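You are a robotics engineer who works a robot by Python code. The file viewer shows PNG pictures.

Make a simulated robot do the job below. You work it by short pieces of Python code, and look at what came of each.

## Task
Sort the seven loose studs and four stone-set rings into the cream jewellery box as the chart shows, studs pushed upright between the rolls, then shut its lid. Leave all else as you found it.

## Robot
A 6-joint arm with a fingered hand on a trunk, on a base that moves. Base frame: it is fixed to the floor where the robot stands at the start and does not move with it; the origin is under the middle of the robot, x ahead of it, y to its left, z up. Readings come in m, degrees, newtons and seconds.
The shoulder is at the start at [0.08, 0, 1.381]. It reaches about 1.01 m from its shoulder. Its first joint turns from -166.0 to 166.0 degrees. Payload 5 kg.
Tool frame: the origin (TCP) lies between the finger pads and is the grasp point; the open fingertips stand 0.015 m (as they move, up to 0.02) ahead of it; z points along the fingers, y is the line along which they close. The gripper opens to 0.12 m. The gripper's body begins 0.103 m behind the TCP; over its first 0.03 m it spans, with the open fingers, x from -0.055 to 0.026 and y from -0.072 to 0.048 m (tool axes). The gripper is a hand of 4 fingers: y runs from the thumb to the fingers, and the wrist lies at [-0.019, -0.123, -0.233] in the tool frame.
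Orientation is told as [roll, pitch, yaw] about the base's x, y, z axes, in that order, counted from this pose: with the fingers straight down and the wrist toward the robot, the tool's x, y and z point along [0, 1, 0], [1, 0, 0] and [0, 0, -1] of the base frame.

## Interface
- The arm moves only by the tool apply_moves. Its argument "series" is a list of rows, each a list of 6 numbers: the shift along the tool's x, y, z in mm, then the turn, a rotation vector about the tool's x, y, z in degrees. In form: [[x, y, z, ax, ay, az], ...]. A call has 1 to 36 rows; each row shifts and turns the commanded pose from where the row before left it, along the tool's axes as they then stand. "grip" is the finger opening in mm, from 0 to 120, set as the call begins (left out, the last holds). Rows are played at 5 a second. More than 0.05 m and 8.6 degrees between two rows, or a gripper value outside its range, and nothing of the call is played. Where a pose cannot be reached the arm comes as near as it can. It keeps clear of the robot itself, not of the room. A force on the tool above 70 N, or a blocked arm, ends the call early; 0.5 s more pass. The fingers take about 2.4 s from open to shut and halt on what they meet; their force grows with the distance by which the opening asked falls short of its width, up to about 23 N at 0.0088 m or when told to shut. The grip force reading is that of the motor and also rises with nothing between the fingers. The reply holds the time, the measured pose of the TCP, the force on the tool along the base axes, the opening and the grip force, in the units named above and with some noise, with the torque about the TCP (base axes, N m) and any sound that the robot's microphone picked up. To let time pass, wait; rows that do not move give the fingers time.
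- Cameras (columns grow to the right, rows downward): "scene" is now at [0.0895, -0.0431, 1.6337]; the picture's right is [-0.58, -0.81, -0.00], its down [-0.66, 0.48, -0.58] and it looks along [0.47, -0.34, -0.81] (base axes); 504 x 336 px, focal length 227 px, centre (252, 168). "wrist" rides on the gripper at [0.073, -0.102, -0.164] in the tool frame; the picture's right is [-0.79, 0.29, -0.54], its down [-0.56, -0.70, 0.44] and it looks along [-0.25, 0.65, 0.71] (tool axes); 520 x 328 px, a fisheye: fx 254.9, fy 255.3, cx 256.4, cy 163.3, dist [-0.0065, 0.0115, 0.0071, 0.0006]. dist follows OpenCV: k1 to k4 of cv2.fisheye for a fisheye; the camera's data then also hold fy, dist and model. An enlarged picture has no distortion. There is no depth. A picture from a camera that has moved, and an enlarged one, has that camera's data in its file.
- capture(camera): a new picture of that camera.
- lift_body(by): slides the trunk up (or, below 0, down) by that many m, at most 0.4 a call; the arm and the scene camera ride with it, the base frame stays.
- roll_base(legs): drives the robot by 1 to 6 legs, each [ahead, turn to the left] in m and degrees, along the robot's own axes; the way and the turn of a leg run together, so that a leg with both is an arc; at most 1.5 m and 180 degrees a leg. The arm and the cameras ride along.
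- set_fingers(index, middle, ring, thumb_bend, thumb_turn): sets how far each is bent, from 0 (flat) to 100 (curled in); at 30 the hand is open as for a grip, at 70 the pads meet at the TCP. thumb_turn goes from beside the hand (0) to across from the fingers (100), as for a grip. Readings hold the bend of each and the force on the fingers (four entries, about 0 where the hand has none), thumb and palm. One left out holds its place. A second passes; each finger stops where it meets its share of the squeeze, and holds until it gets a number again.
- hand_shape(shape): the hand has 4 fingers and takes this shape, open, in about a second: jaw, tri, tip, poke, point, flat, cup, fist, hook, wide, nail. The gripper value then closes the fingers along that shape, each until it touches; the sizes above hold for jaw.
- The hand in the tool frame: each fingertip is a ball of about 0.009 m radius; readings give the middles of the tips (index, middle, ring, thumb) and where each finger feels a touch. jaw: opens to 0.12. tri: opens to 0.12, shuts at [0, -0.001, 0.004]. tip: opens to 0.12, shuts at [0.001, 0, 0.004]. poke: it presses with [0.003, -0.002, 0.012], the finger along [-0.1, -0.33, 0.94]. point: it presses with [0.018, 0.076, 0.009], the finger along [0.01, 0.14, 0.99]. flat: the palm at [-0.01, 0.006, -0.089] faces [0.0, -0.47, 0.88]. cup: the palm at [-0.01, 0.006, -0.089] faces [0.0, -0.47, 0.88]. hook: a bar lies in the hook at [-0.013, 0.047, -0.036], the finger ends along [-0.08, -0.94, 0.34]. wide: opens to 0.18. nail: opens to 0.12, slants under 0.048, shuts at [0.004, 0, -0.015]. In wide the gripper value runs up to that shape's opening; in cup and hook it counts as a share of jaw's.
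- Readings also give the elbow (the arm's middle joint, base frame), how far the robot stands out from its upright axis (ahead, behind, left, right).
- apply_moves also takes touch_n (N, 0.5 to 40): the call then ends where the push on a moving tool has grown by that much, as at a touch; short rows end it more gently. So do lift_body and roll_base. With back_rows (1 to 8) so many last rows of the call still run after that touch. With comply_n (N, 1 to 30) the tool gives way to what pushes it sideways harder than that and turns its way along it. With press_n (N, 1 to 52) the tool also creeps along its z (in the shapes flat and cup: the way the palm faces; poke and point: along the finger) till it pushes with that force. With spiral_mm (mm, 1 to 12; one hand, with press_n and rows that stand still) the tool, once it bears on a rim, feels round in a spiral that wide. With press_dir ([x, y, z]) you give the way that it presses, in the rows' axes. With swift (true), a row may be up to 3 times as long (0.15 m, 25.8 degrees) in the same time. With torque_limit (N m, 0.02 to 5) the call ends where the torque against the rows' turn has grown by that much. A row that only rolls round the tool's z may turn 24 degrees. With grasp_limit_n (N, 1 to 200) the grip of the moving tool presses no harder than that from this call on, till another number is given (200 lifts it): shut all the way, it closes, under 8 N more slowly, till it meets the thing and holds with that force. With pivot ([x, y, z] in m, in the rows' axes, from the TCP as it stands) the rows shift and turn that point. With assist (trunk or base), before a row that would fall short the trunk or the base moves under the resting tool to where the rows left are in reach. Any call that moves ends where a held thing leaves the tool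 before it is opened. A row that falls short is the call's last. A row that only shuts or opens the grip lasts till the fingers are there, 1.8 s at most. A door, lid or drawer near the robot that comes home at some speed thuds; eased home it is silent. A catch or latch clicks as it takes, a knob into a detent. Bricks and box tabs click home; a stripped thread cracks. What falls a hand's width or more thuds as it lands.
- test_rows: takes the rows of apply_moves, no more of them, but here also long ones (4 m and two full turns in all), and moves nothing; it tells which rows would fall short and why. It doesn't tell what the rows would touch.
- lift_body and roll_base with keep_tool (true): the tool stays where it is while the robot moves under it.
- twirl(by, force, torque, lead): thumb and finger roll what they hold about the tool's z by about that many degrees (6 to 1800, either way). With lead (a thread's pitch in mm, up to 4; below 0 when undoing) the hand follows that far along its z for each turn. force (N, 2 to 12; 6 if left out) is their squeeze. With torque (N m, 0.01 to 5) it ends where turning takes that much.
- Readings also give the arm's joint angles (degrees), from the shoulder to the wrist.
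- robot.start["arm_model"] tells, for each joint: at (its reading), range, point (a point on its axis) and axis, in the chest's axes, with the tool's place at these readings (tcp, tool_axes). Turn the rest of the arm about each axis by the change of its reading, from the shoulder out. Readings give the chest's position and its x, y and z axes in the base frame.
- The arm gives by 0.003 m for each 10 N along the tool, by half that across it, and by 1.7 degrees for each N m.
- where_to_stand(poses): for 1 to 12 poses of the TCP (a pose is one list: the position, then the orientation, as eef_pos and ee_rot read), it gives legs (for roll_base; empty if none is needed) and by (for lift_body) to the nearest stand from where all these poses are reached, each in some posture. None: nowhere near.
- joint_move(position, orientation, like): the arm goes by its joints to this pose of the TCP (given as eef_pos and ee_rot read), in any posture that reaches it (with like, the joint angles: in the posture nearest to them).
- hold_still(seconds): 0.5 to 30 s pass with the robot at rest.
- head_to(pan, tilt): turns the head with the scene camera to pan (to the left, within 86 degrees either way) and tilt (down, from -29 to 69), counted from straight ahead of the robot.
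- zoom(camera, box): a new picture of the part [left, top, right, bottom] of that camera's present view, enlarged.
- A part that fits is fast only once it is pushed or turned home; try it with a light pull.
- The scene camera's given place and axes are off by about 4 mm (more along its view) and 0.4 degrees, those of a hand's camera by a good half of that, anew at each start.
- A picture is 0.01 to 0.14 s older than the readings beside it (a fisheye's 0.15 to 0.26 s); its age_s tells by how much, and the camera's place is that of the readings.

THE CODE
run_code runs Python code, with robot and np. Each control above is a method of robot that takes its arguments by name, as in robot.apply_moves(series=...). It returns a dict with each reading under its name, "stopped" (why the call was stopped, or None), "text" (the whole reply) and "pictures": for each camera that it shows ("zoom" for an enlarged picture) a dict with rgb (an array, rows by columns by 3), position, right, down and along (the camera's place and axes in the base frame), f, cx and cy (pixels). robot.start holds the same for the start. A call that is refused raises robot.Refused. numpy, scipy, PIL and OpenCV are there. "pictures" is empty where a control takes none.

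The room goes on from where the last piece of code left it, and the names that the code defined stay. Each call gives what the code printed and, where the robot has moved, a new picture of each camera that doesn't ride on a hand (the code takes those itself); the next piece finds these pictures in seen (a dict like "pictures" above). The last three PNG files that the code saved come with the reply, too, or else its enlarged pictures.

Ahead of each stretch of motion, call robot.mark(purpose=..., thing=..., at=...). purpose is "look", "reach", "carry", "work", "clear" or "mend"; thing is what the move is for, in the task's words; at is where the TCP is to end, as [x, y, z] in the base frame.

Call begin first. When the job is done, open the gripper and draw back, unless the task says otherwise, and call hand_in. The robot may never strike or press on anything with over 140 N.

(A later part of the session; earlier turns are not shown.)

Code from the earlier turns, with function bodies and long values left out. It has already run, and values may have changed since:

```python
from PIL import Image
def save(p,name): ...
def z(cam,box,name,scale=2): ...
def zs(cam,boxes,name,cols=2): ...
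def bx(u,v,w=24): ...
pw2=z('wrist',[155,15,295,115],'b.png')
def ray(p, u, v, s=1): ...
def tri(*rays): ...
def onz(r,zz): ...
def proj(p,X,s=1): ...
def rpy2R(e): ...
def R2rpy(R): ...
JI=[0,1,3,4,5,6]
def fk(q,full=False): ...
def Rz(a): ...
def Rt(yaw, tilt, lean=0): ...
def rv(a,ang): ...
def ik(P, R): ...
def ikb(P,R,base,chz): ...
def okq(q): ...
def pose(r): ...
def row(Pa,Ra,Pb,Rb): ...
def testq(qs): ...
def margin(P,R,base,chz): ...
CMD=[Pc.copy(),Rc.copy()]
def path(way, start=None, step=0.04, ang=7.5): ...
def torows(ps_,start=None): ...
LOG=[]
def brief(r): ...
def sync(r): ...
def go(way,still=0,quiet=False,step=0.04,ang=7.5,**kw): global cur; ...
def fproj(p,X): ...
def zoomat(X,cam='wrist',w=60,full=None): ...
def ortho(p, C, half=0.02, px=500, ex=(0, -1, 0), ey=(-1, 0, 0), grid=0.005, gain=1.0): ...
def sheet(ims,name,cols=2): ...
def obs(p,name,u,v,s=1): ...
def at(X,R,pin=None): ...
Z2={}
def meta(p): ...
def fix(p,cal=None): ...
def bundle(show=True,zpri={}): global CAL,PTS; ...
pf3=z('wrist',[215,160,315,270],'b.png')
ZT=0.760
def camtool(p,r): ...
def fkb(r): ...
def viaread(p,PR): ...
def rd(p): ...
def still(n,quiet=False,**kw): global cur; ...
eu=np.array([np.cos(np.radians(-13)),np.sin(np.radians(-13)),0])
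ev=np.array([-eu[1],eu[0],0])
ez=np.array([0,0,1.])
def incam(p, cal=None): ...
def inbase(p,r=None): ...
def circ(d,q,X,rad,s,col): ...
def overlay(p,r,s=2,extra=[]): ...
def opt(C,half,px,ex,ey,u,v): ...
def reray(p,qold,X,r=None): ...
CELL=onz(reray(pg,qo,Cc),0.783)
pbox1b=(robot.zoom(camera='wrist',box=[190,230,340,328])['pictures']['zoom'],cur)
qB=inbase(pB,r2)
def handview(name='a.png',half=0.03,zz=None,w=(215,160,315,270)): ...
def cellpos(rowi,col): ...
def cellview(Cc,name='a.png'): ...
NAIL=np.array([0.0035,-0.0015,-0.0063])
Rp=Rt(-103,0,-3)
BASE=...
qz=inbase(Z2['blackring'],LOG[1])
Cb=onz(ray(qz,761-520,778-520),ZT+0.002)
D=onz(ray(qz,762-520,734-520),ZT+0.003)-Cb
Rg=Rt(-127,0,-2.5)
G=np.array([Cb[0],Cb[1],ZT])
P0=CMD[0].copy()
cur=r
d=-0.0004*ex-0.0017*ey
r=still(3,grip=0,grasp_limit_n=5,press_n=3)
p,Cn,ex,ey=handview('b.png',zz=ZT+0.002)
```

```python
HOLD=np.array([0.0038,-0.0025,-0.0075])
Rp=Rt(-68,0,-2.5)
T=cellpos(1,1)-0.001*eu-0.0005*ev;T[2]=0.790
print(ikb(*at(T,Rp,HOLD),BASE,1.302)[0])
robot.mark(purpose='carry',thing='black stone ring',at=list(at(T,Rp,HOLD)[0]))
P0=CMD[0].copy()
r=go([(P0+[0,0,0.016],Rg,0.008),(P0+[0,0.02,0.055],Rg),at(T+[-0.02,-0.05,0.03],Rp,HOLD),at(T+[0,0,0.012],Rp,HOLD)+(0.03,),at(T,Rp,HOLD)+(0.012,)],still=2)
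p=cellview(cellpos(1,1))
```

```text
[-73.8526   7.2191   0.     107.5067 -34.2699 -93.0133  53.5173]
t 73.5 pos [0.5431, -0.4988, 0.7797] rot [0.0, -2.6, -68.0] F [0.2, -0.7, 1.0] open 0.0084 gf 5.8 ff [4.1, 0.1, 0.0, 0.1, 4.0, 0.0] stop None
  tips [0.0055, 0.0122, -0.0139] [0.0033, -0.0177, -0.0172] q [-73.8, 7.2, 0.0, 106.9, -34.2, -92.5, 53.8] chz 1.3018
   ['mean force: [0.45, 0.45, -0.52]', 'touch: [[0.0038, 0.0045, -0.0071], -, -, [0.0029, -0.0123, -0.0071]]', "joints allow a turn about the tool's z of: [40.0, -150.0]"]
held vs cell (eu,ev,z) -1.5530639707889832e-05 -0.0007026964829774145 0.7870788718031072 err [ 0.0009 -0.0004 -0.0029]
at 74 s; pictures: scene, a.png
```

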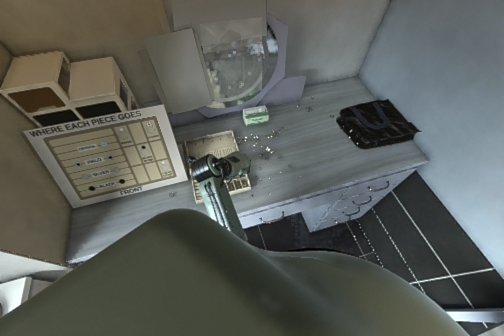

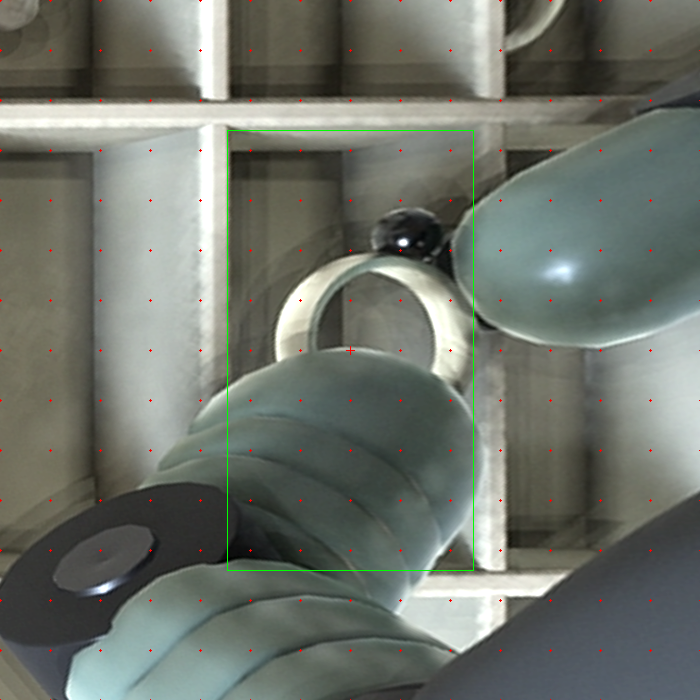

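```python
robot.mark(purpose='clear',thing='black stone ring',at=list(CMD[0]))
r=still(2,grip=22)
p=cellview(cellpos(1,1),'a.png')
pbox2=(robot.zoom(camera='wrist',box=[60,130,260,328])['pictures']['zoom'],cur)
pw=robot.capture(camera='wrist')['pictures']['wrist']
Image.fromarray(pw['rgb']).resize((1040,656),Image.BICUBIC).save('b.png')
BO=CELL.copy();BO[2]=0
def bxy(u,v,zz): return BO+u*eu+v*ev+zz*ez
ims=[ortho(inbase(*pbox1b),bxy(-0.046,0.06,0.776),0.08,640,ex=-ev,ey=-eu,grid=0.01),ortho(inbase(pw2,robot.start),bxy(-0.046,0.06,0.776),0.08,640,ex=-ev,ey=-eu,grid=0.01),ortho(inbase(*pbox2),bxy(-0.046,0.06,0.776),0.08,640,ex=-ev,ey=-eu,grid=0.01)]
sheet(ims,'c.png')
```

```text
t 75.0 pos [0.5433, -0.4987, 0.7796] rot [0.0, -2.6, -68.0] F [-0.2, -0.3, 0.4] open 0.0232 gf 0.0 ff [0.1, 0.0, 0.1, 0.0, 0.0, 0.0] stop None
  tips [0.0042, 0.0208, -0.0145] [0.0034, -0.0226, -0.0154] q [-73.8, 7.2, 0.0, 106.9, -34.2, -92.5, 53.8] chz 1.3018
   ['mean force: [0.09, 0.04, -0.13]', "joints allow a turn about the tool's z of: [40.0, -150.0]"]
held vs cell (eu,ev,z) 0.00015684826781473926 -0.0005602692656300796 0.7869788718031072 err [ 0.0011 -0.0003 -0.003 ]
at 75 s; pictures: scene, a.png, b.png, c.png
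```

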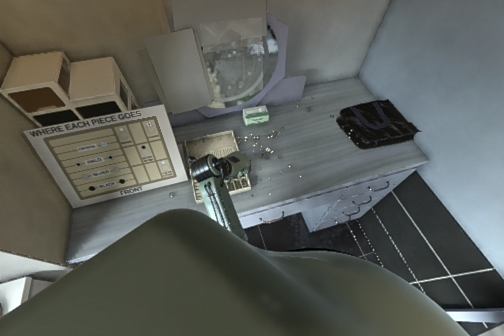

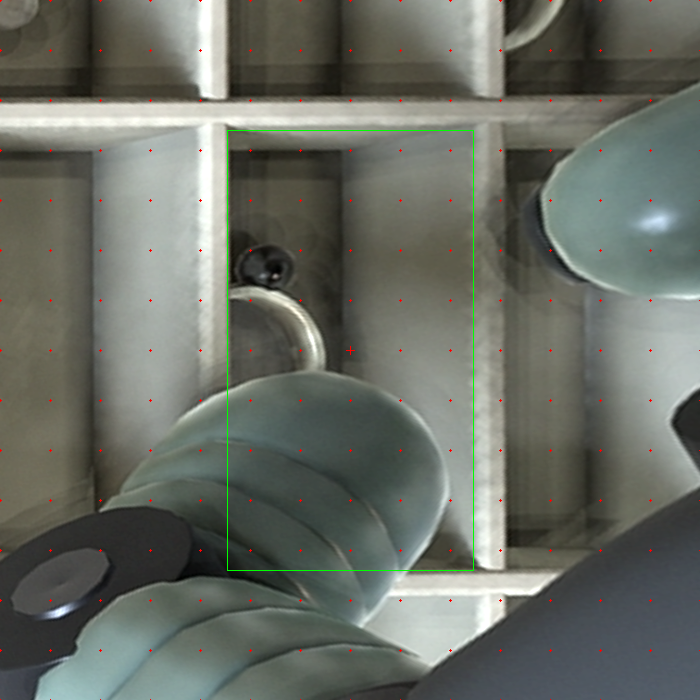

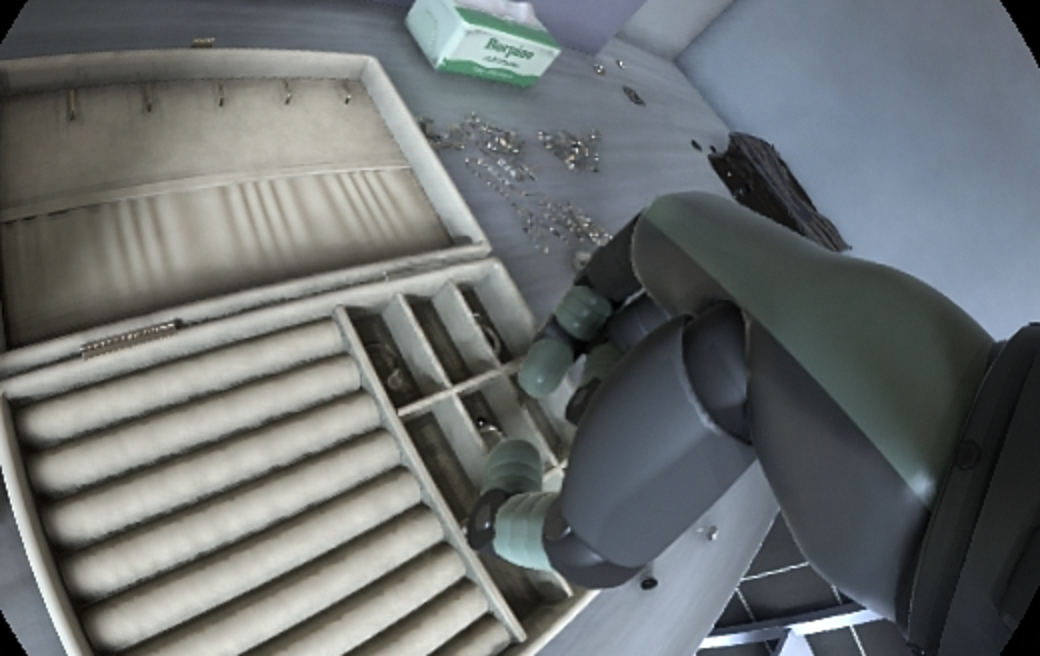

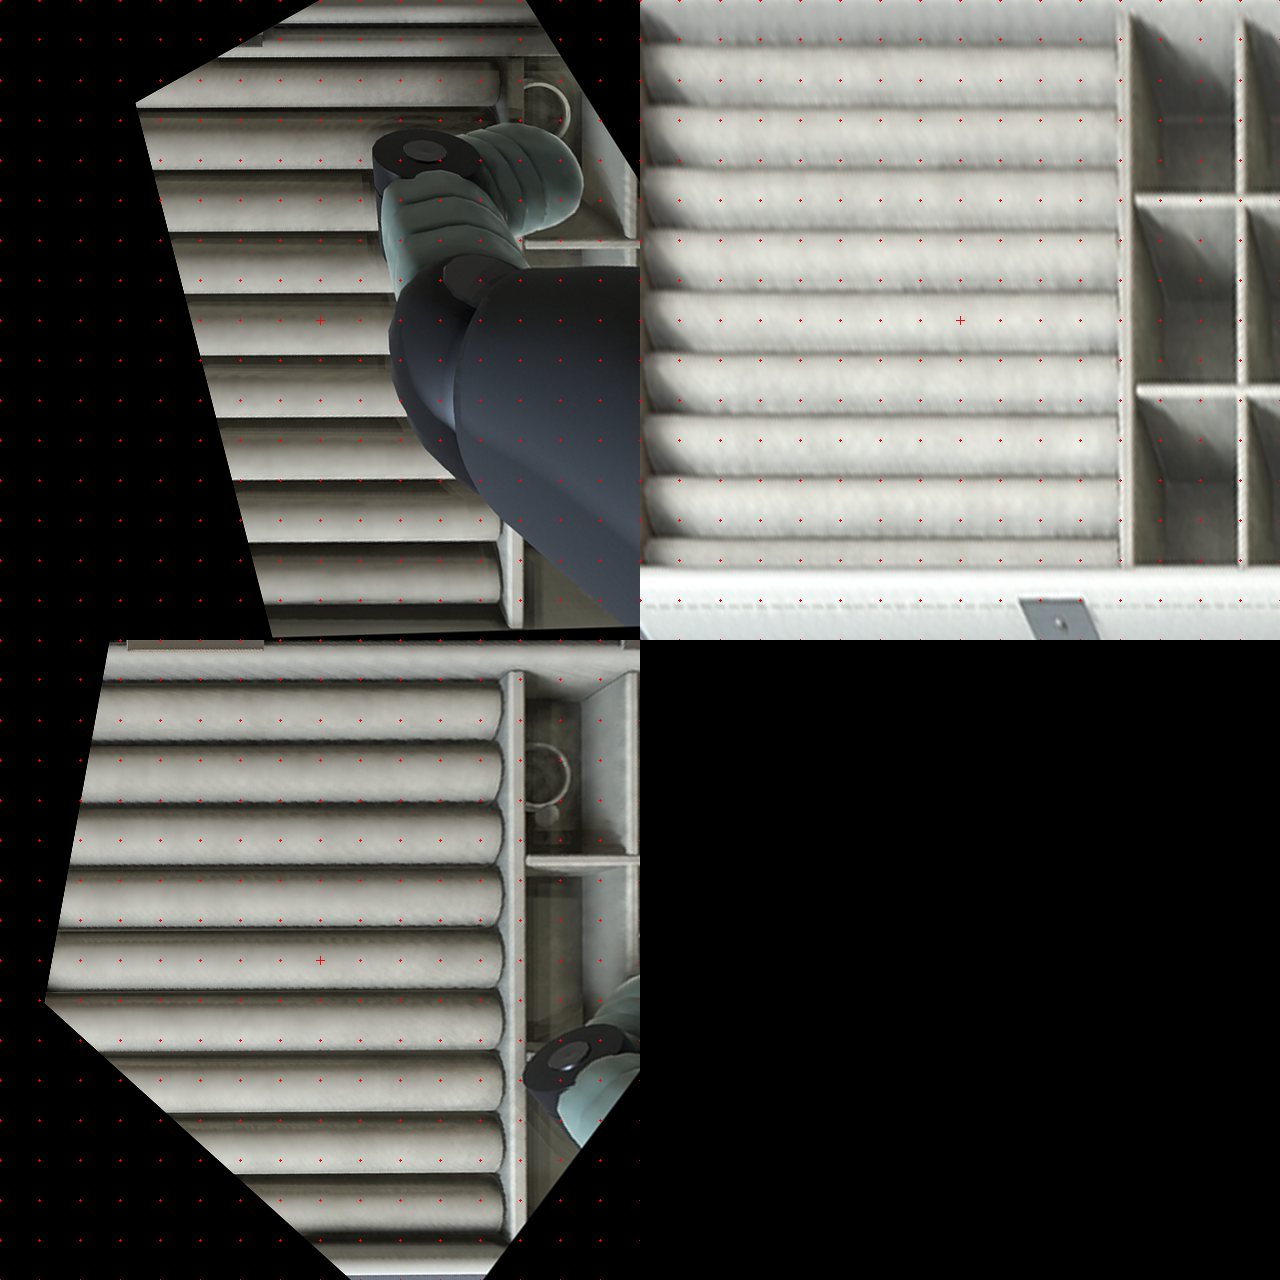

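```python
q=incam(pf3)
def onx(r,xx):
    o,d=r;return o+d*(xx-o[0])/d[0]
for xx in (-0.001,-0.004,-0.008): print('mid DIP',onx(ray(q,735,340,2),xx))
print('thumb IP',onx(ray(q,275,968,2),0.013),'idx DIP',onx(ray(q,578,5,2),0.012))
# stud sizes
q=inbase(pf3,LOG[2])
H=onz(ray(q,76,848,2),ZT+0.004);T=onz(ray(q,76,984,2),ZT+0.0004);print('crystal',H,T,np.linalg.norm(T-H),np.linalg.norm(onz(ray(q,16,848,2),ZT+0.004)-onz(ray(q,136,848,2),ZT+0.004)))
ST={}
ims=[]
for n,h,t in [('blackB',(222,754),(290,777)),('silverA',(436,759),(367,758)),('silverB',(703,559),(657,537)),('haloA',(854,930),(785,933)),('haloB',(903,279),(886,242))]:
    H=onz(ray(qB,*h,2),ZT+0.004);T=onz(ray(qB,*t,2),ZT+0.0004);d=T-H;ST[n]=(H,np.degrees(np.arctan2(d[1],d[0])));print(n,H,ST[n][1],np.linalg.norm(d))
    ims.append(ortho(qB,H,0.012,360,grid=0.002,gain=1.4))
H=onz(ray(q,76,848,2),ZT+0.004);T=onz(ray(q,76,984,2),ZT+0.0004);d=T-H;ST['crystal']=(H,np.degrees(np.arctan2(d[1],d[0])));print(ST['crystal'])
ims.append(ortho(q,H,0.012,360,grid=0.002,gain=1.4))
sheet(ims,'a.png',3)
pa=zoomat([0.44,-0.512,0.764],w=30);pb_=zoomat([0.412,-0.573,0.764],w=30);sheet([pa,pb_],'b.png')
pblackA=(pa,cur)
```

```text
mid DIP [-0.001   0.0011 -0.0407]
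mid DIP [-0.004   0.0053 -0.0357]
mid DIP [-0.008   0.0108 -0.0291]
thumb IP [ 0.013  -0.054  -0.0286] idx DIP [ 0.012   0.0424 -0.0191]
crystal [ 0.416 -0.724  0.764] [ 0.4126 -0.7159  0.7604] 0.009466611668812788 0.009328803332613137
blackB [ 0.5048 -0.5684  0.764 ] 177.87395703480175 0.009322677723835321
silverA [ 0.4814 -0.5755  0.764 ] 18.87225470695743 0.009445443613550927
silverB [ 0.4687 -0.6103  0.764 ] -2.3029663707192447 0.009444682623246985
haloA [ 0.4122 -0.5736  0.764 ] 20.611428848386204 0.010449608163434411
haloB [ 0.472  -0.6638  0.764 ] -35.43435613912856 0.009985962945715764
(array([ 0.416, -0.724,  0.764]), np.float64(112.55777596308609))
at 75 s; pictures: a.png, b.png
```

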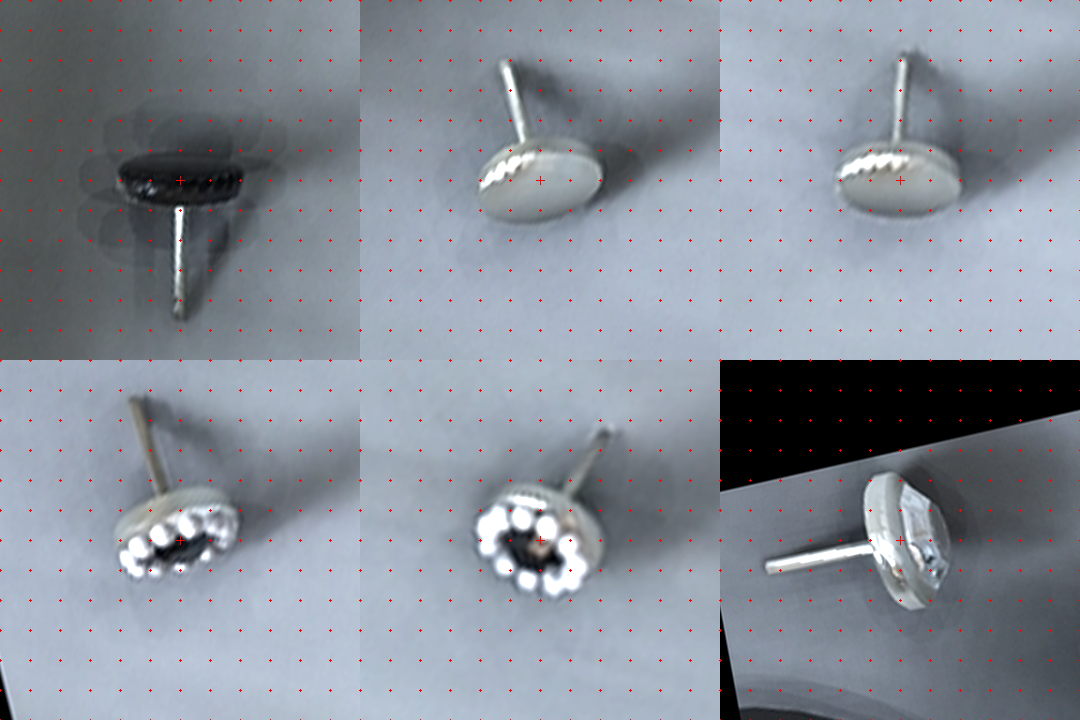

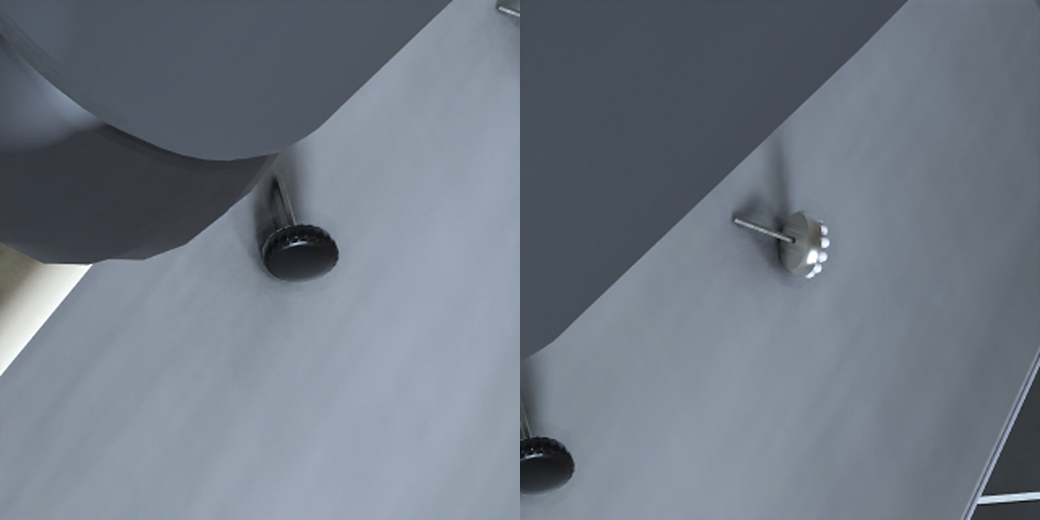

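```python
q=inbase(*pblackA);H=onz(ray(q,300,250),ZT+0.0043);T=onz(ray(q,279,177),ZT+0.0004);d=T-H;ST['blackA']=(H,np.degrees(np.arctan2(d[1],d[0])));print(ST['blackA'],np.linalg.norm(d))
for n,(H,h) in ST.items(): print(n,'uv',round((H-BO)@eu,4),round((H-BO)@ev,4),round(h))
SL={2:-0.0068,4:-0.0383,6:-0.0688,8:-0.0995};VL,VR=0.108,0.046
def qs(P,R,czs=(1.30,1.38,1.45,1.52)):
    out=[]
    for cz in czs:
        s=ikb(P,R,BASE,cz)
        s=[x for x in s if x[5]<0]
        out.append(np.round(s[0][JI]).astype(int).tolist() if s else None)
    return out
for n,(H,h) in ST.items():
    print(n,'o1',qs(*at(H,Rt(h+90,-47),NAIL)));print(n,'o2',qs(*at(H,Rt(h-90,32),NAIL)))
for s,v in ((6,VL),(6,VR),(4,VL),(2,VR),(8,VR)):
    P=bxy(SL[s],v,0.78)
    for yaw in (77,-103): print(s,v,'o1',yaw,qs(*at(P,Rt(yaw,18),NAIL)))
    for yaw in (77,-13,-58): print(s,v,'o2',yaw,qs(*at(P,Rt(yaw,-33),NAIL)))
```

```text
(array([ 0.4385, -0.5134,  0.7643]), np.float64(-67.53365008870118)) 0.009228712255308918
blackB uv -0.069 -0.109 178
silverA uv -0.0902 -0.1212 19
silverB uv -0.0947 -0.158 -2
haloA uv -0.158 -0.135 21
haloB uv -0.0794 -0.2093 -35
crystal uv -0.1205 -0.2807 113
blackA uv -0.1459 -0.0703 -68
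blackB o1 [[-69, 36, 51, -50, -117, 53], None, None, None]
blackB o2 [None, None, None, None]
silverA o1 [[-28, 19, 79, 57, -116, -159], [-28, 20, 64, 52, -108, -171], [-28, 25, 43, 49, -98, 176], None]
silverA o2 [[-46, -11, 116, -2, -58, 49], [-46, -11, 103, -2, -44, 49], [-46, -10, 89, -3, -33, 50], [-46, -5, 73, -5, -20, 52]]
silverB o1 [[-23, 12, 89, 58, -105, -147], [-23, 12, 75, 56, -97, -159], [-23, 15, 58, 56, -90, -170], [-23, 26, 28, 57, -78, 173]]
silverB o2 [[-52, -10, 115, -24, -64, 78], [-52, -10, 102, -27, -52, 85], [-52, -8, 88, -33, -41, 93], [-52, -4, 71, -44, -31, 106]]
haloA o1 [[-22, 13, 87, 57, -124, -161], [-22, 14, 73, 50, -116, -174], [-22, 18, 55, 46, -107, 175], None]
haloA o2 [[-36, -19, 122, 8, -57, 35], [-36, -19, 109, 10, -44, 32], [-36, -17, 95, 13, -32, 29], [-36, -13, 79, 20, -21, 21]]
haloB o1 [[-23, 3, 100, 52, -79, -127], [-23, 3, 87, 55, -71, -138], [-23, 5, 72, 59, -64, -150], [-23, 11, 51, 67, -57, -165]]
haloB o2 [[-58, 2, 102, -44, -85, 111], [-58, 2, 89, -45, -76, 120], [-58, 4, 75, -48, -67, 130], [-58, 9, 56, -54, -58, 142]]
crystal o1 [None, None, None, None]
crystal o2 [[-18, 42, 42, 42, -107, -70], None, None, None]
blackA o1 [[-58, -22, 123, 0, -44, -60], [-58, -22, 110, 0, -31, -60], [-58, -19, 96, -1, -19, -60], [-58, -15, 80, -2, -8, -59]]
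blackA o2 [[-80, 8, 95, -48, -123, 149], [-80, 8, 82, -42, -114, 159], [-80, 10, 67, -40, -104, 168], [-80, 17, 44, -38, -91, 179]]
6 0.108 o1 77 [[-64, 29, 71, 40, -114, -74], [-64, 30, 56, 37, -103, -83], [-64, 36, 34, 36, -90, -93], None]
6 0.108 o1 -103 [[-96, 11, 99, -43, -109, 110], [-96, 9, 88, -41, -100, 119], [-96, 10, 75, -40, -90, 127], [-96, 14, 57, -41, -80, 136]]
6 0.108 o2 77 [[-63, 1, 110, 40, -83, -100], [-63, 0, 98, 41, -73, -109], [-63, 1, 86, 44, -64, -118], [-63, 4, 70, 50, -56, -128]]
6 0.108 o2 -13 [[-95, 6, 105, -42, -86, 11], [-95, 4, 93, -44, -77, 20], [-95, 5, 80, -46, -68, 29], [-95, 9, 63, -51, -59, 40]]
6 0.108 o2 -58 [[-95, 23, 80, -50, -113, 45], [-95, 23, 67, -46, -104, 56], [-95, 26, 50, -45, -94, 66], None]
6 0.046 o1 77 [[-58, 31, 69, 39, -117, -80], [-58, 31, 54, 35, -106, -89], [-58, 38, 29, 34, -91, -99], None]
6 0.046 o1 -103 [[-88, 7, 104, -42, -105, 103], [-88, 6, 93, -41, -96, 112], [-88, 6, 80, -41, -87, 120], [-88, 10, 63, -42, -77, 129]]
6 0.046 o2 77 [[-53, 3, 109, 43, -89, -107], [-53, 1, 97, 44, -79, -116], [-53, 2, 84, 47, -71, -125], [-53, 5, 68, 51, -62, -135]]
6 0.046 o2 -13 [[-87, 2, 109, -39, -82, 4], [-87, 1, 97, -41, -72, 13], [-87, 2, 85, -44, -63, 22], [-87, 5, 69, -50, -54, 33]]
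6 0.046 o2 -58 [[-89, 19, 86, -50, -110, 39], [-89, 19, 74, -48, -101, 50], [-89, 21, 58, -46, -92, 59], [-89, 29, 32, -47, -80, 73]]
4 0.108 o1 77 [[-64, 35, 62, 39, -111, -77], [-64, 37, 44, 37, -99, -86], None, None]
4 0.108 o1 -103 [[-94, 14, 94, -43, -107, 109], [-94, 13, 82, -41, -97, 118], [-94, 15, 69, -40, -88, 126], [-94, 19, 49, -42, -77, 136]]
4 0.108 o2 77 [[-63, 6, 105, 39, -82, -100], [-63, 4, 93, 41, -72, -109], [-63, 5, 80, 45, -64, -118], [-63, 8, 64, 51, -55, -129]]
4 0.108 o2 -13 [[-94, 10, 100, -42, -84, 10], [-94, 8, 88, -43, -75, 19], [-94, 9, 75, -46, -66, 28], [-94, 13, 57, -52, -57, 40]]
4 0.108 o2 -58 [[-94, 27, 74, -49, -110, 46], [-94, 28, 59, -46, -101, 57], [-94, 33, 39, -45, -90, 68], None]
2 0.046 o1 77 [[-59, 42, 48, 37, -109, -85], None, None, None]
2 0.046 o1 -103 [[-85, 15, 93, -42, -102, 103], [-85, 14, 81, -41, -92, 112], [-85, 15, 68, -41, -82, 120], [-85, 20, 48, -43, -71, 131]]
2 0.046 o2 77 [[-55, 11, 98, 43, -86, -107], [-55, 10, 86, 44, -76, -116], [-55, 11, 73, 47, -68, -125], [-55, 15, 54, 52, -59, -137]]
2 0.046 o2 -13 [[-85, 10, 99, -38, -79, 4], [-85, 9, 87, -40, -69, 12], [-85, 10, 74, -44, -60, 21], [-85, 14, 56, -51, -50, 34]]
2 0.046 o2 -58 [[-87, 28, 73, -49, -105, 42], [-87, 29, 58, -47, -96, 52], [-87, 34, 36, -47, -84, 64], None]
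8 0.046 o1 77 [[-57, 26, 77, 40, -120, -78], [-57, 26, 64, 36, -110, -87], [-57, 29, 46, 34, -98, -96], None]
8 0.046 o1 -103 [[-90, 3, 109, -43, -107, 104], [-90, 2, 97, -41, -97, 113], [-90, 2, 85, -41, -88, 121], [-90, 5, 69, -42, -79, 129]]
8 0.046 o2 77 [[-52, -1, 113, 44, -90, -107], [-52, -3, 101, 45, -80, -116], [-52, -2, 89, 47, -72, -125], [-52, 1, 73, 51, -64, -135]]
8 0.046 o2 -13 [[-89, -2, 113, -39, -83, 5], [-89, -3, 102, -41, -73, 14], [-89, -3, 89, -44, -65, 23], [-89, 0, 74, -50, -56, 33]]
8 0.046 o2 -58 [[-90, 15, 92, -51, -112, 39], [-90, 14, 80, -48, -104, 49], [-90, 16, 66, -46, -95, 59], [-90, 21, 45, -46, -84, 70]]
at 75 s; pictures: none, as the robot has not moved
```

```python
sync(cur)
GP=np.array([0.0062,-0.0028,-0.0075]);TH=32
H,h=ST['silverB'];H=np.array([H[0],H[1],ZT+0.0043])
Rg=Rt(h-90,TH)
robot.mark(purpose='reach',thing='silver stud',at=list(at(H,Rg,GP)[0]))
P0,R_=CMD[0].copy(),CMD[1].copy()
way=[(P0+[-0.003,-0.006,0.025],R_),at(H+[0.005,0.01,0.045],Rt(h-87,TH-6),GP),at(H+[0,0,0.02],Rg,GP),at(H+[0,0,0.006],Rg,GP)+(0.008,)]
print(robot.test_rows(series=torows(path(way)))['text'])
r=go(way,still=2,touch_n=None) if False else go(way,still=2)
def studview(name='a.png',zz=None,half=0.016):
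    global SV
    p=robot.zoom(camera='wrist',box=[222,185,292,255])['pictures']['zoom'];Pm,Rm=pose(cur)
    Cn=Pm+Rm@GP;hz=Cn[2];Cn[2]=ZT+0.0043 if zz is None else zz
    ey=Rm[:,1].copy();ey[2]=0;ey/=np.linalg.norm(ey);ex=np.cross(ez,ey)
    sheet([overlay(p,cur,1,extra=[GP]).resize((640,640),Image.BICUBIC),ortho(inbase(p),Cn,half,640,ex=-ex,ey=-ey,gain=1.4,grid=0.002)],name)
    SV=dict(p=p,Cn=Cn,ex=ex,ey=ey,half=half,r=cur);print('grip point height',hz-ZT,'err',Pm-CMD[0])
    return p
def svpt(u,v,zz):
    X=opt(SV['Cn'],SV['half'],640,-SV['ex'],-SV['ey'],u-640,v);q=inbase(SV['p'],SV['r'])
    return onz(ray(q,*proj(q,X)),zz)
p=studview()
```

```text
every row is in reach
fingertips at the last pose, as now bent (base frame): [[0.462, -0.634, 0.776], [0.428, -0.607, 0.803], [0.405, -0.602, 0.799], [0.462, -0.591, 0.777]]
t 77.3 pos [0.4671, -0.6132, 0.7616] rot [32.1, 0.2, -92.6] F [0.5, 0.2, -0.2] open 0.0232 gf 0.1 ff [0.0, 0.1, 0.0, 0.1, 0.0, 0.1] stop None
  tips [0.0042, 0.0208, -0.0145] [0.0031, -0.0207, -0.0164] q [-51.6, -9.7, 0.0, 115.3, -23.5, -64.2, 77.8] chz 1.3018
   ['mean force: [0.04, -0.1, -0.2]', "joints allow a turn about the tool's z of: [70.0, -40.0]"]
grip point height 0.011257800647901606 err [-0.0002 -0.0002  0.0009]
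at 77 s; pictures: scene, a.png
```

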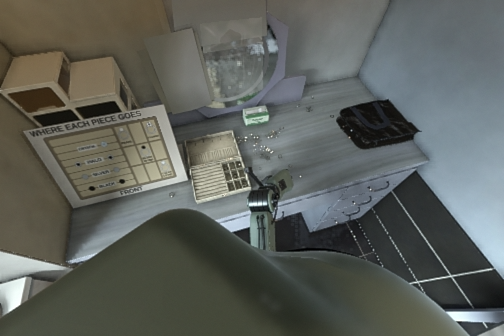

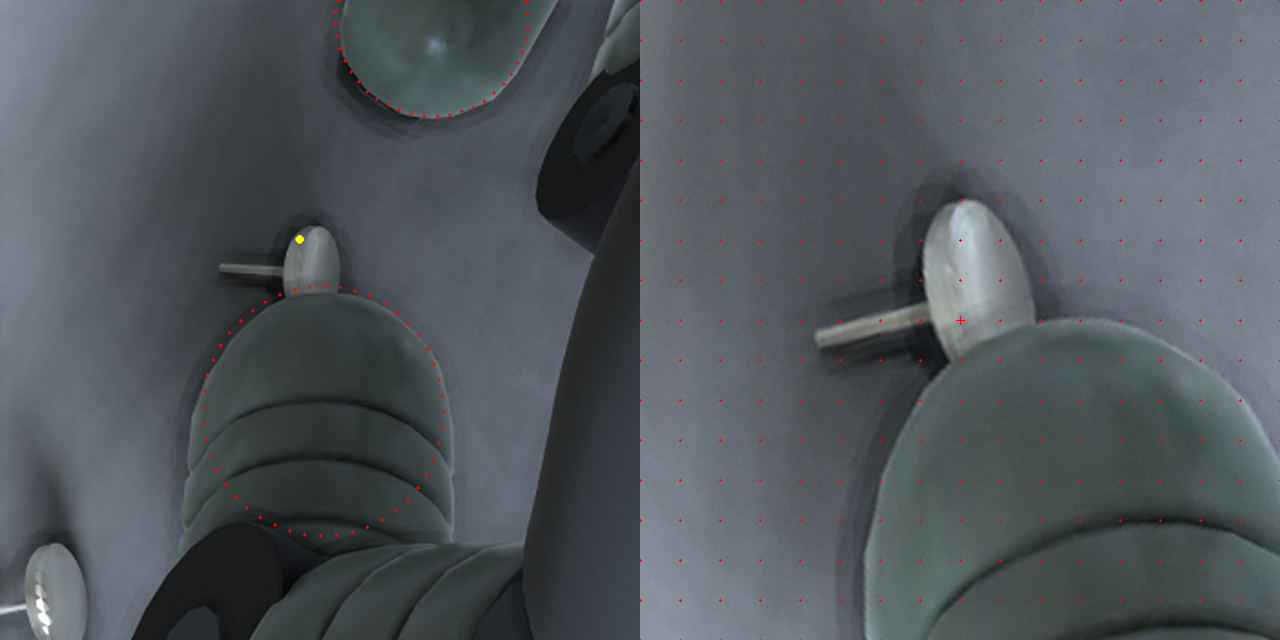

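```python
def studoff(hp,tp):
    H=svpt(*hp,ZT+0.0043);T=svpt(*tp,ZT+0.0004);d=T-H
    dd=H-SV['Cn'];ang=np.degrees(np.arctan2(np.cross(SV['ex'],d)[2],SV['ex']@d))
    print('off along h %.2f, across %.2f mm, yaw %.1f, len %.2f'%(dd@SV['ex']*1000,dd@SV['ey']*1000,ang,np.linalg.norm(d)*1000))
    return np.array([dd[0],dd[1],0]),ang
d,ang=studoff((978,297),(817,341))
r=go([(CMD[0]+d+[0,0,-0.003],CMD[1]),(CMD[0]+d+[0,0,-0.010],CMD[1],0.0015)],touch_n=1.5)
p=studview()
```

```text
off along h -0.90, across 1.15 mm, yaw 0.2, len 9.61
t 78.8 pos [0.4662, -0.6142, 0.7565] rot [32.1, 0.0, -92.6] F [0.9, -0.2, 1.5] open 0.0231 gf 0.0 ff [0.1, 0.0, 0.5, 0.0, 0.1, 0.1] stop stopped in row 5: the force on the tool changed by as much as was asked; the commanded pose now lies on the row's line, as far along as the tool got
  tips [0.0042, 0.0208, -0.0145] [0.0031, -0.0207, -0.0164] q [-51.4, -9.8, 0.0, 114.5, -23.5, -63.3, 78.0] chz 1.3018
   ['touch: [-, -, [-0.0437, 0.0287, -0.0328], -]', "joints allow a turn about the tool's z of: [80.0, -40.0]", "stopped in row 5: the force on the tool changed by as much as was asked; the commanded pose now lies on the row's line, as far along as the tool got"]
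grip point height 0.006148085603378095 err [0. 0. 0.]
at 79 s; pictures: scene, a.png
```

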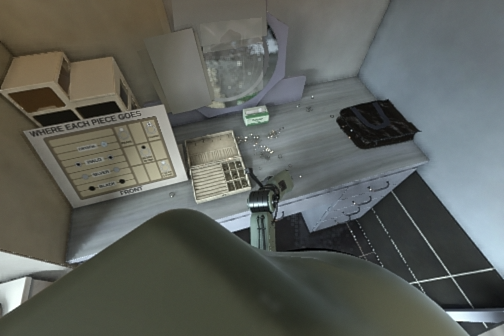

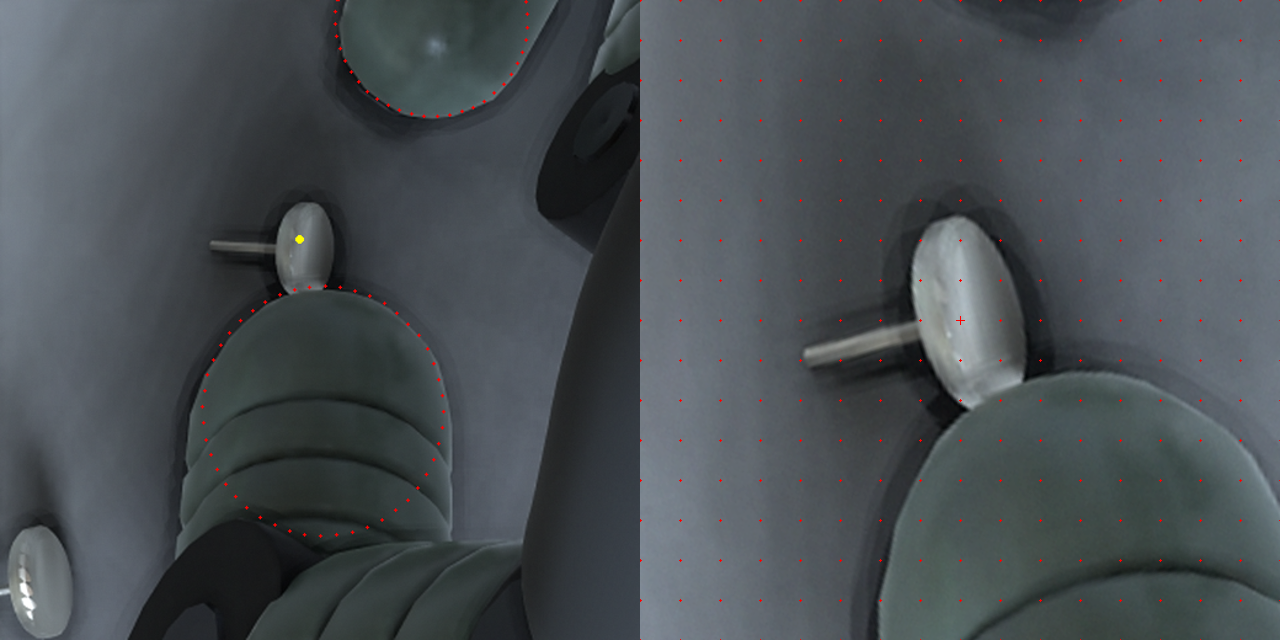

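```python
d,ang=studoff((968,314),(805,358))
r=still(3,grip=0,grasp_limit_n=4)
p=studview()
```

```text
off along h -0.40, across 0.30 mm, yaw -0.2, len 9.74
t 80.9 pos [0.4662, -0.6143, 0.7564] rot [32.1, 0.1, -92.6] F [0.3, -0.2, 0.0] open 0.0 gf 4.0 ff [0.0, 0.1, 0.1, 0.0, 0.0, 0.0] stop None
  tips [0.0059, 0.0048, -0.0149] [0.0027, -0.0102, -0.0167] q [-51.4, -9.8, 0.0, 114.5, -23.5, -63.3, 77.9] chz 1.3018
   ['mean force: [0.11, 0.21, 0.85]', "joints allow a turn about the tool's z of: [80.0, -40.0]"]
grip point height 0.006052957827931582 err [ 0.     -0.0001 -0.0001]
at 81 s; pictures: scene, a.png
```

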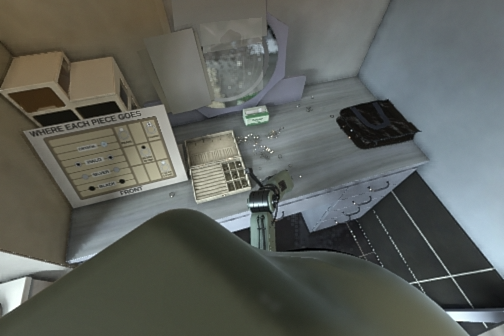

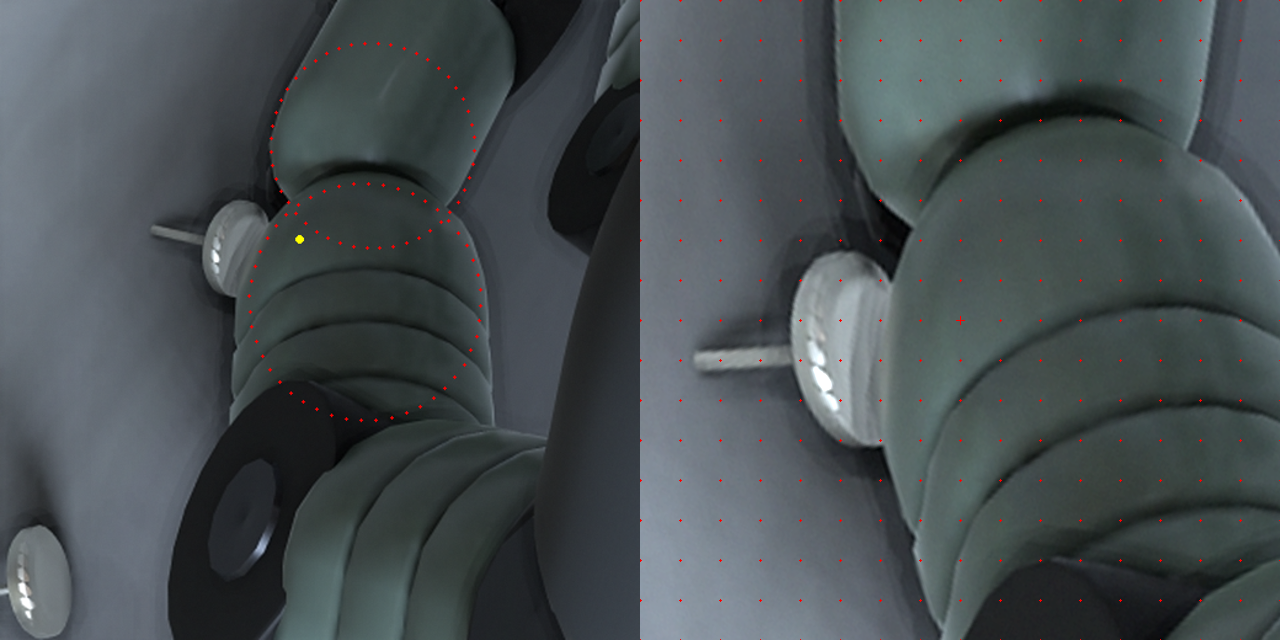

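```python
d,ang=studoff((848,350),(695,361))
H=SV['Cn']+d;h=np.degrees(np.arctan2(SV['ex'][1],SV['ex'][0]))+ang;print(H,h)
MID=np.array([0.0043,-0.0028,-0.0157])
def studgrasp(h,tilt,dh=0.0036,yc=-7,lean=0):
    # hand orientation, and the head's centre in the tool frame
    R=Rt(h-90+yc,tilt,lean) if tilt>0 else Rt(h+90+yc,tilt,lean)
    hv=np.array([np.cos(np.radians(h)),np.sin(np.radians(h)),0])
    return R,MID+R.T@(dh*hv-0.0059*ez),hv
for yc in (-7,7):
    R,G,hv=studgrasp(h,30,yc=yc);print(yc,(R@np.array([0.0025,0.0215,0.002]))@hv,G)
```

```text
off along h 5.60, across -1.50 mm, yaw -11.1, len 9.54
[ 0.4733 -0.6103  0.7643] -13.661371246384597
-7 0.0005212807228053184 [ 0.0044 -0.0032 -0.0088]
7 0.005761662489226665 [ 0.0044 -0.0024 -0.0088]
at 81 s; pictures: none, as the robot has not moved
```

```python
Rg,GP,hv=studgrasp(h,30)
robot.mark(purpose='mend',thing='silver stud',at=list(at(H,Rg,GP)[0]))
r=still(2,grip=20,quiet=True)
r=go([at(H+[0,0,0.004],Rg,GP),at(H+[0,0,-0.003],Rg,GP)+(0.0015,)],touch_n=1.5,ang=8.5)
p=studview()
```

```text
t 84.0 pos [0.4726, -0.6135, 0.755] rot [30.0, 0.1, -110.2] F [0.5, 0.3, 0.7] open 0.0211 gf 0.1 ff [0.0, 0.0, 0.0, 0.0, 0.8, 0.0] stop stopped in row 7: the force on the tool changed by as much as was asked; the commanded pose now lies on the row's line, as far along as the tool got
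  tips [0.004, 0.0188, -0.0151] [0.0031, -0.0198, -0.0163] q [-60.8, -4.0, 0.0, 109.6, -38.3, -79.4, 99.9] chz 1.3018
   ['touch: [-, -, -, [-0.0029, -0.0227, -0.0073]]', "joints allow a turn about the tool's z of: [60.0, -60.0]", "stopped in row 7: the force on the tool changed by as much as was asked; the commanded pose now lies on the row's line, as far along as the tool got"]
grip point height 0.004852236488895434 err [0. 0. 0.]
at 84 s; pictures: scene, a.png
```

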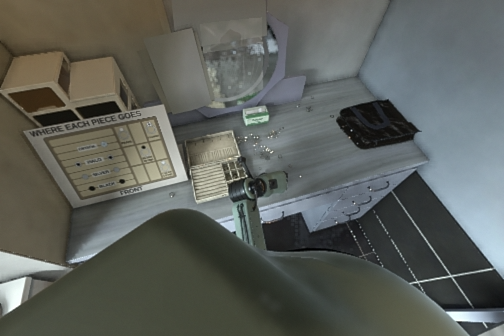

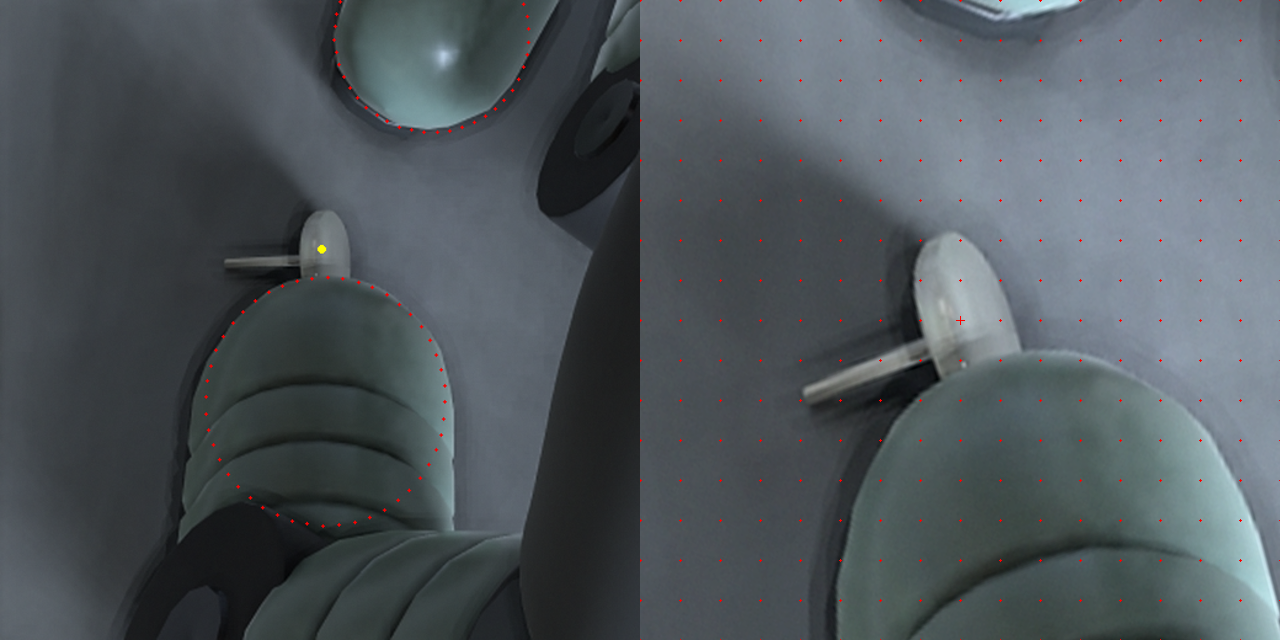

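```python
robot.mark(purpose='reach',thing='silver stud',at=list(CMD[0]))
d,ang=studoff((966,327),(804,398))
r=still(2,grip=10,grasp_limit_n=3)
p=studview()
```

```text
off along h -0.30, across -0.35 mm, yaw 9.0, len 9.62
t 85.5 pos [0.472, -0.6134, 0.755] rot [30.0, 0.0, -110.2] F [0.6, -0.1, 0.4] open 0.011 gf 0.1 ff [0.0, 0.0, 0.0, 0.1, 0.2, 0.0] stop None
  tips [0.0055, 0.0144, -0.0154] [0.003, -0.0151, -0.0168] q [-60.9, -4.1, 0.0, 109.7, -38.4, -79.4, 100.0] chz 1.3018
   ['mean force: [0.1, 0.17, 0.32]', "joints allow a turn about the tool's z of: [60.0, -60.0]"]
grip point height 0.004846598839415628 err [-0.0006  0.0001  0.    ]
at 86 s; pictures: scene, a.png
```

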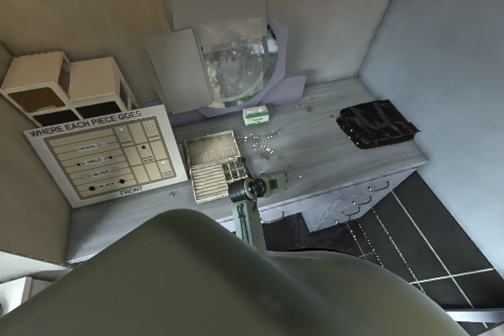

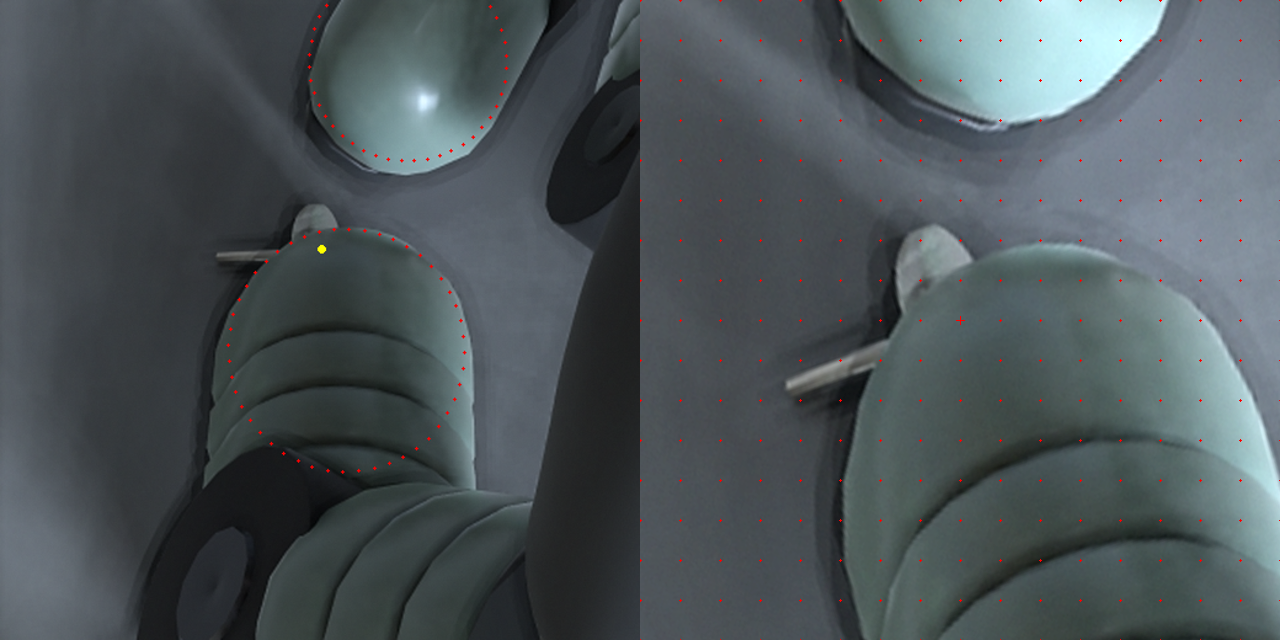

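```python
MID=np.array([0.0043,-0.0002,-0.0157])
Rg_,GP,hv=studgrasp(h,30)
d,ang=studoff((948,318),(787,389))
H=SV['Cn']+d;Pm,Rm=pose(cur);dd=H-(Pm+Rm@GP);dd[2]=0.0001;print(dd)
r=go([(CMD[0]+dd,CMD[1])],still=1)
p=studview()
```

```text
off along h 0.60, across 0.10 mm, yaw 8.9, len 9.59
[0.0014 0.0021 0.0001]
t 86.2 pos [0.4738, -0.6104, 0.7565] rot [30.0, 0.0, -110.2] F [-0.1, 0.0, 0.4] open 0.0111 gf 0.1 ff [0.0, 0.0, 0.0, 0.1, 0.0, 0.0] stop None
  tips [0.0055, 0.0144, -0.0154] [0.003, -0.0151, -0.0168] q [-61.2, -3.9, 0.0, 109.7, -38.5, -79.8, 100.2] chz 1.3018
   ["joints allow a turn about the tool's z of: [60.0, -60.0]"]
grip point height 0.006346598839415574 err [-0.0002  0.001   0.0014]
at 86 s; pictures: scene, a.png
```

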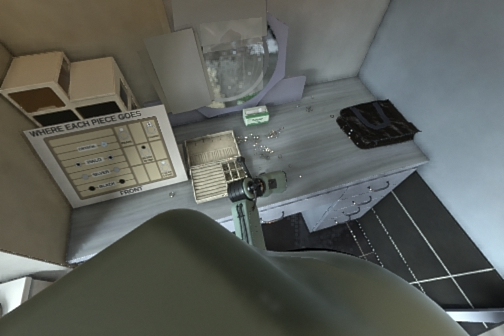

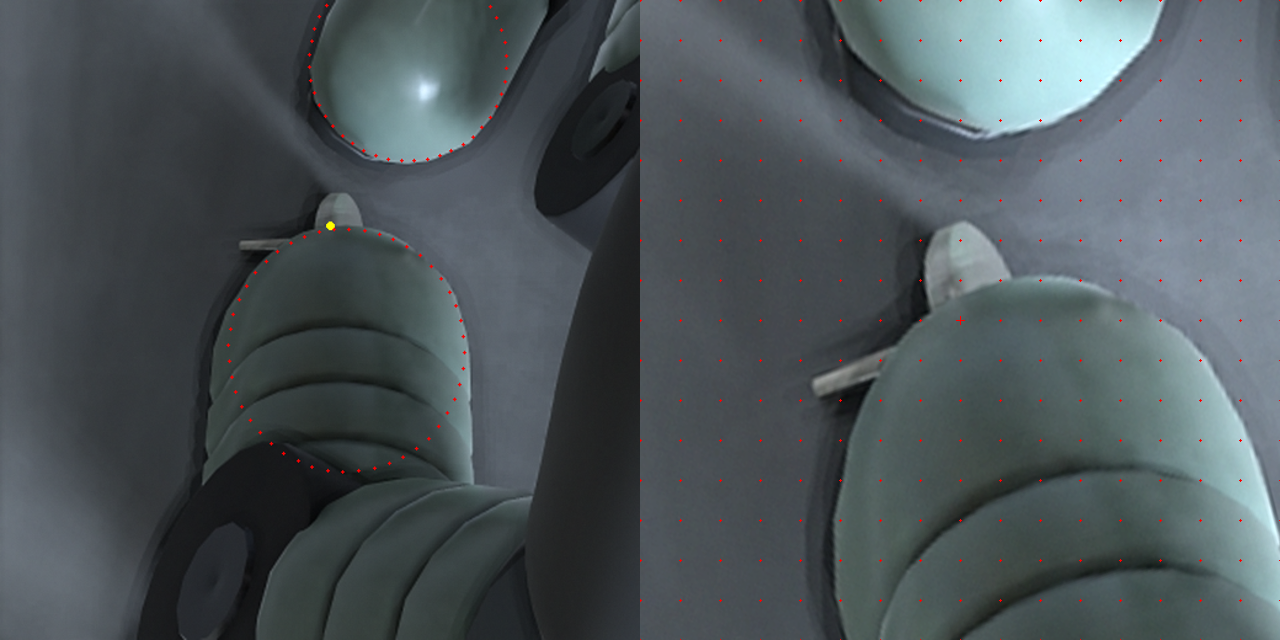

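```python
def down(): return [float(v) for v in CMD[1].T@(-ez)]
r=still(4,press_n=1.5,press_dir=down())
p=studview()
```

```text
t 87.2 pos [0.4744, -0.6109, 0.755] rot [30.0, 0.1, -110.2] F [-0.4, 1.6, 2.2] open 0.0107 gf 0.1 ff [0.0, 0.1, 0.1, 0.2, 3.0, 0.1] stop None
  tips [0.0055, 0.0144, -0.0154] [0.003, -0.0151, -0.0168] q [-61.2, -4.0, 0.0, 109.5, -38.5, -79.6, 100.3] chz 1.3019
   ['mean force: [0.14, 0.18, 1.37]', 'touch: [-, -, -, [-0.0019, -0.0149, -0.0074]]', "joints allow a turn about the tool's z of: [60.0, -60.0]"]
grip point height 0.004847698635144115 err [0. 0. 0.]
at 87 s; pictures: scene, a.png
```

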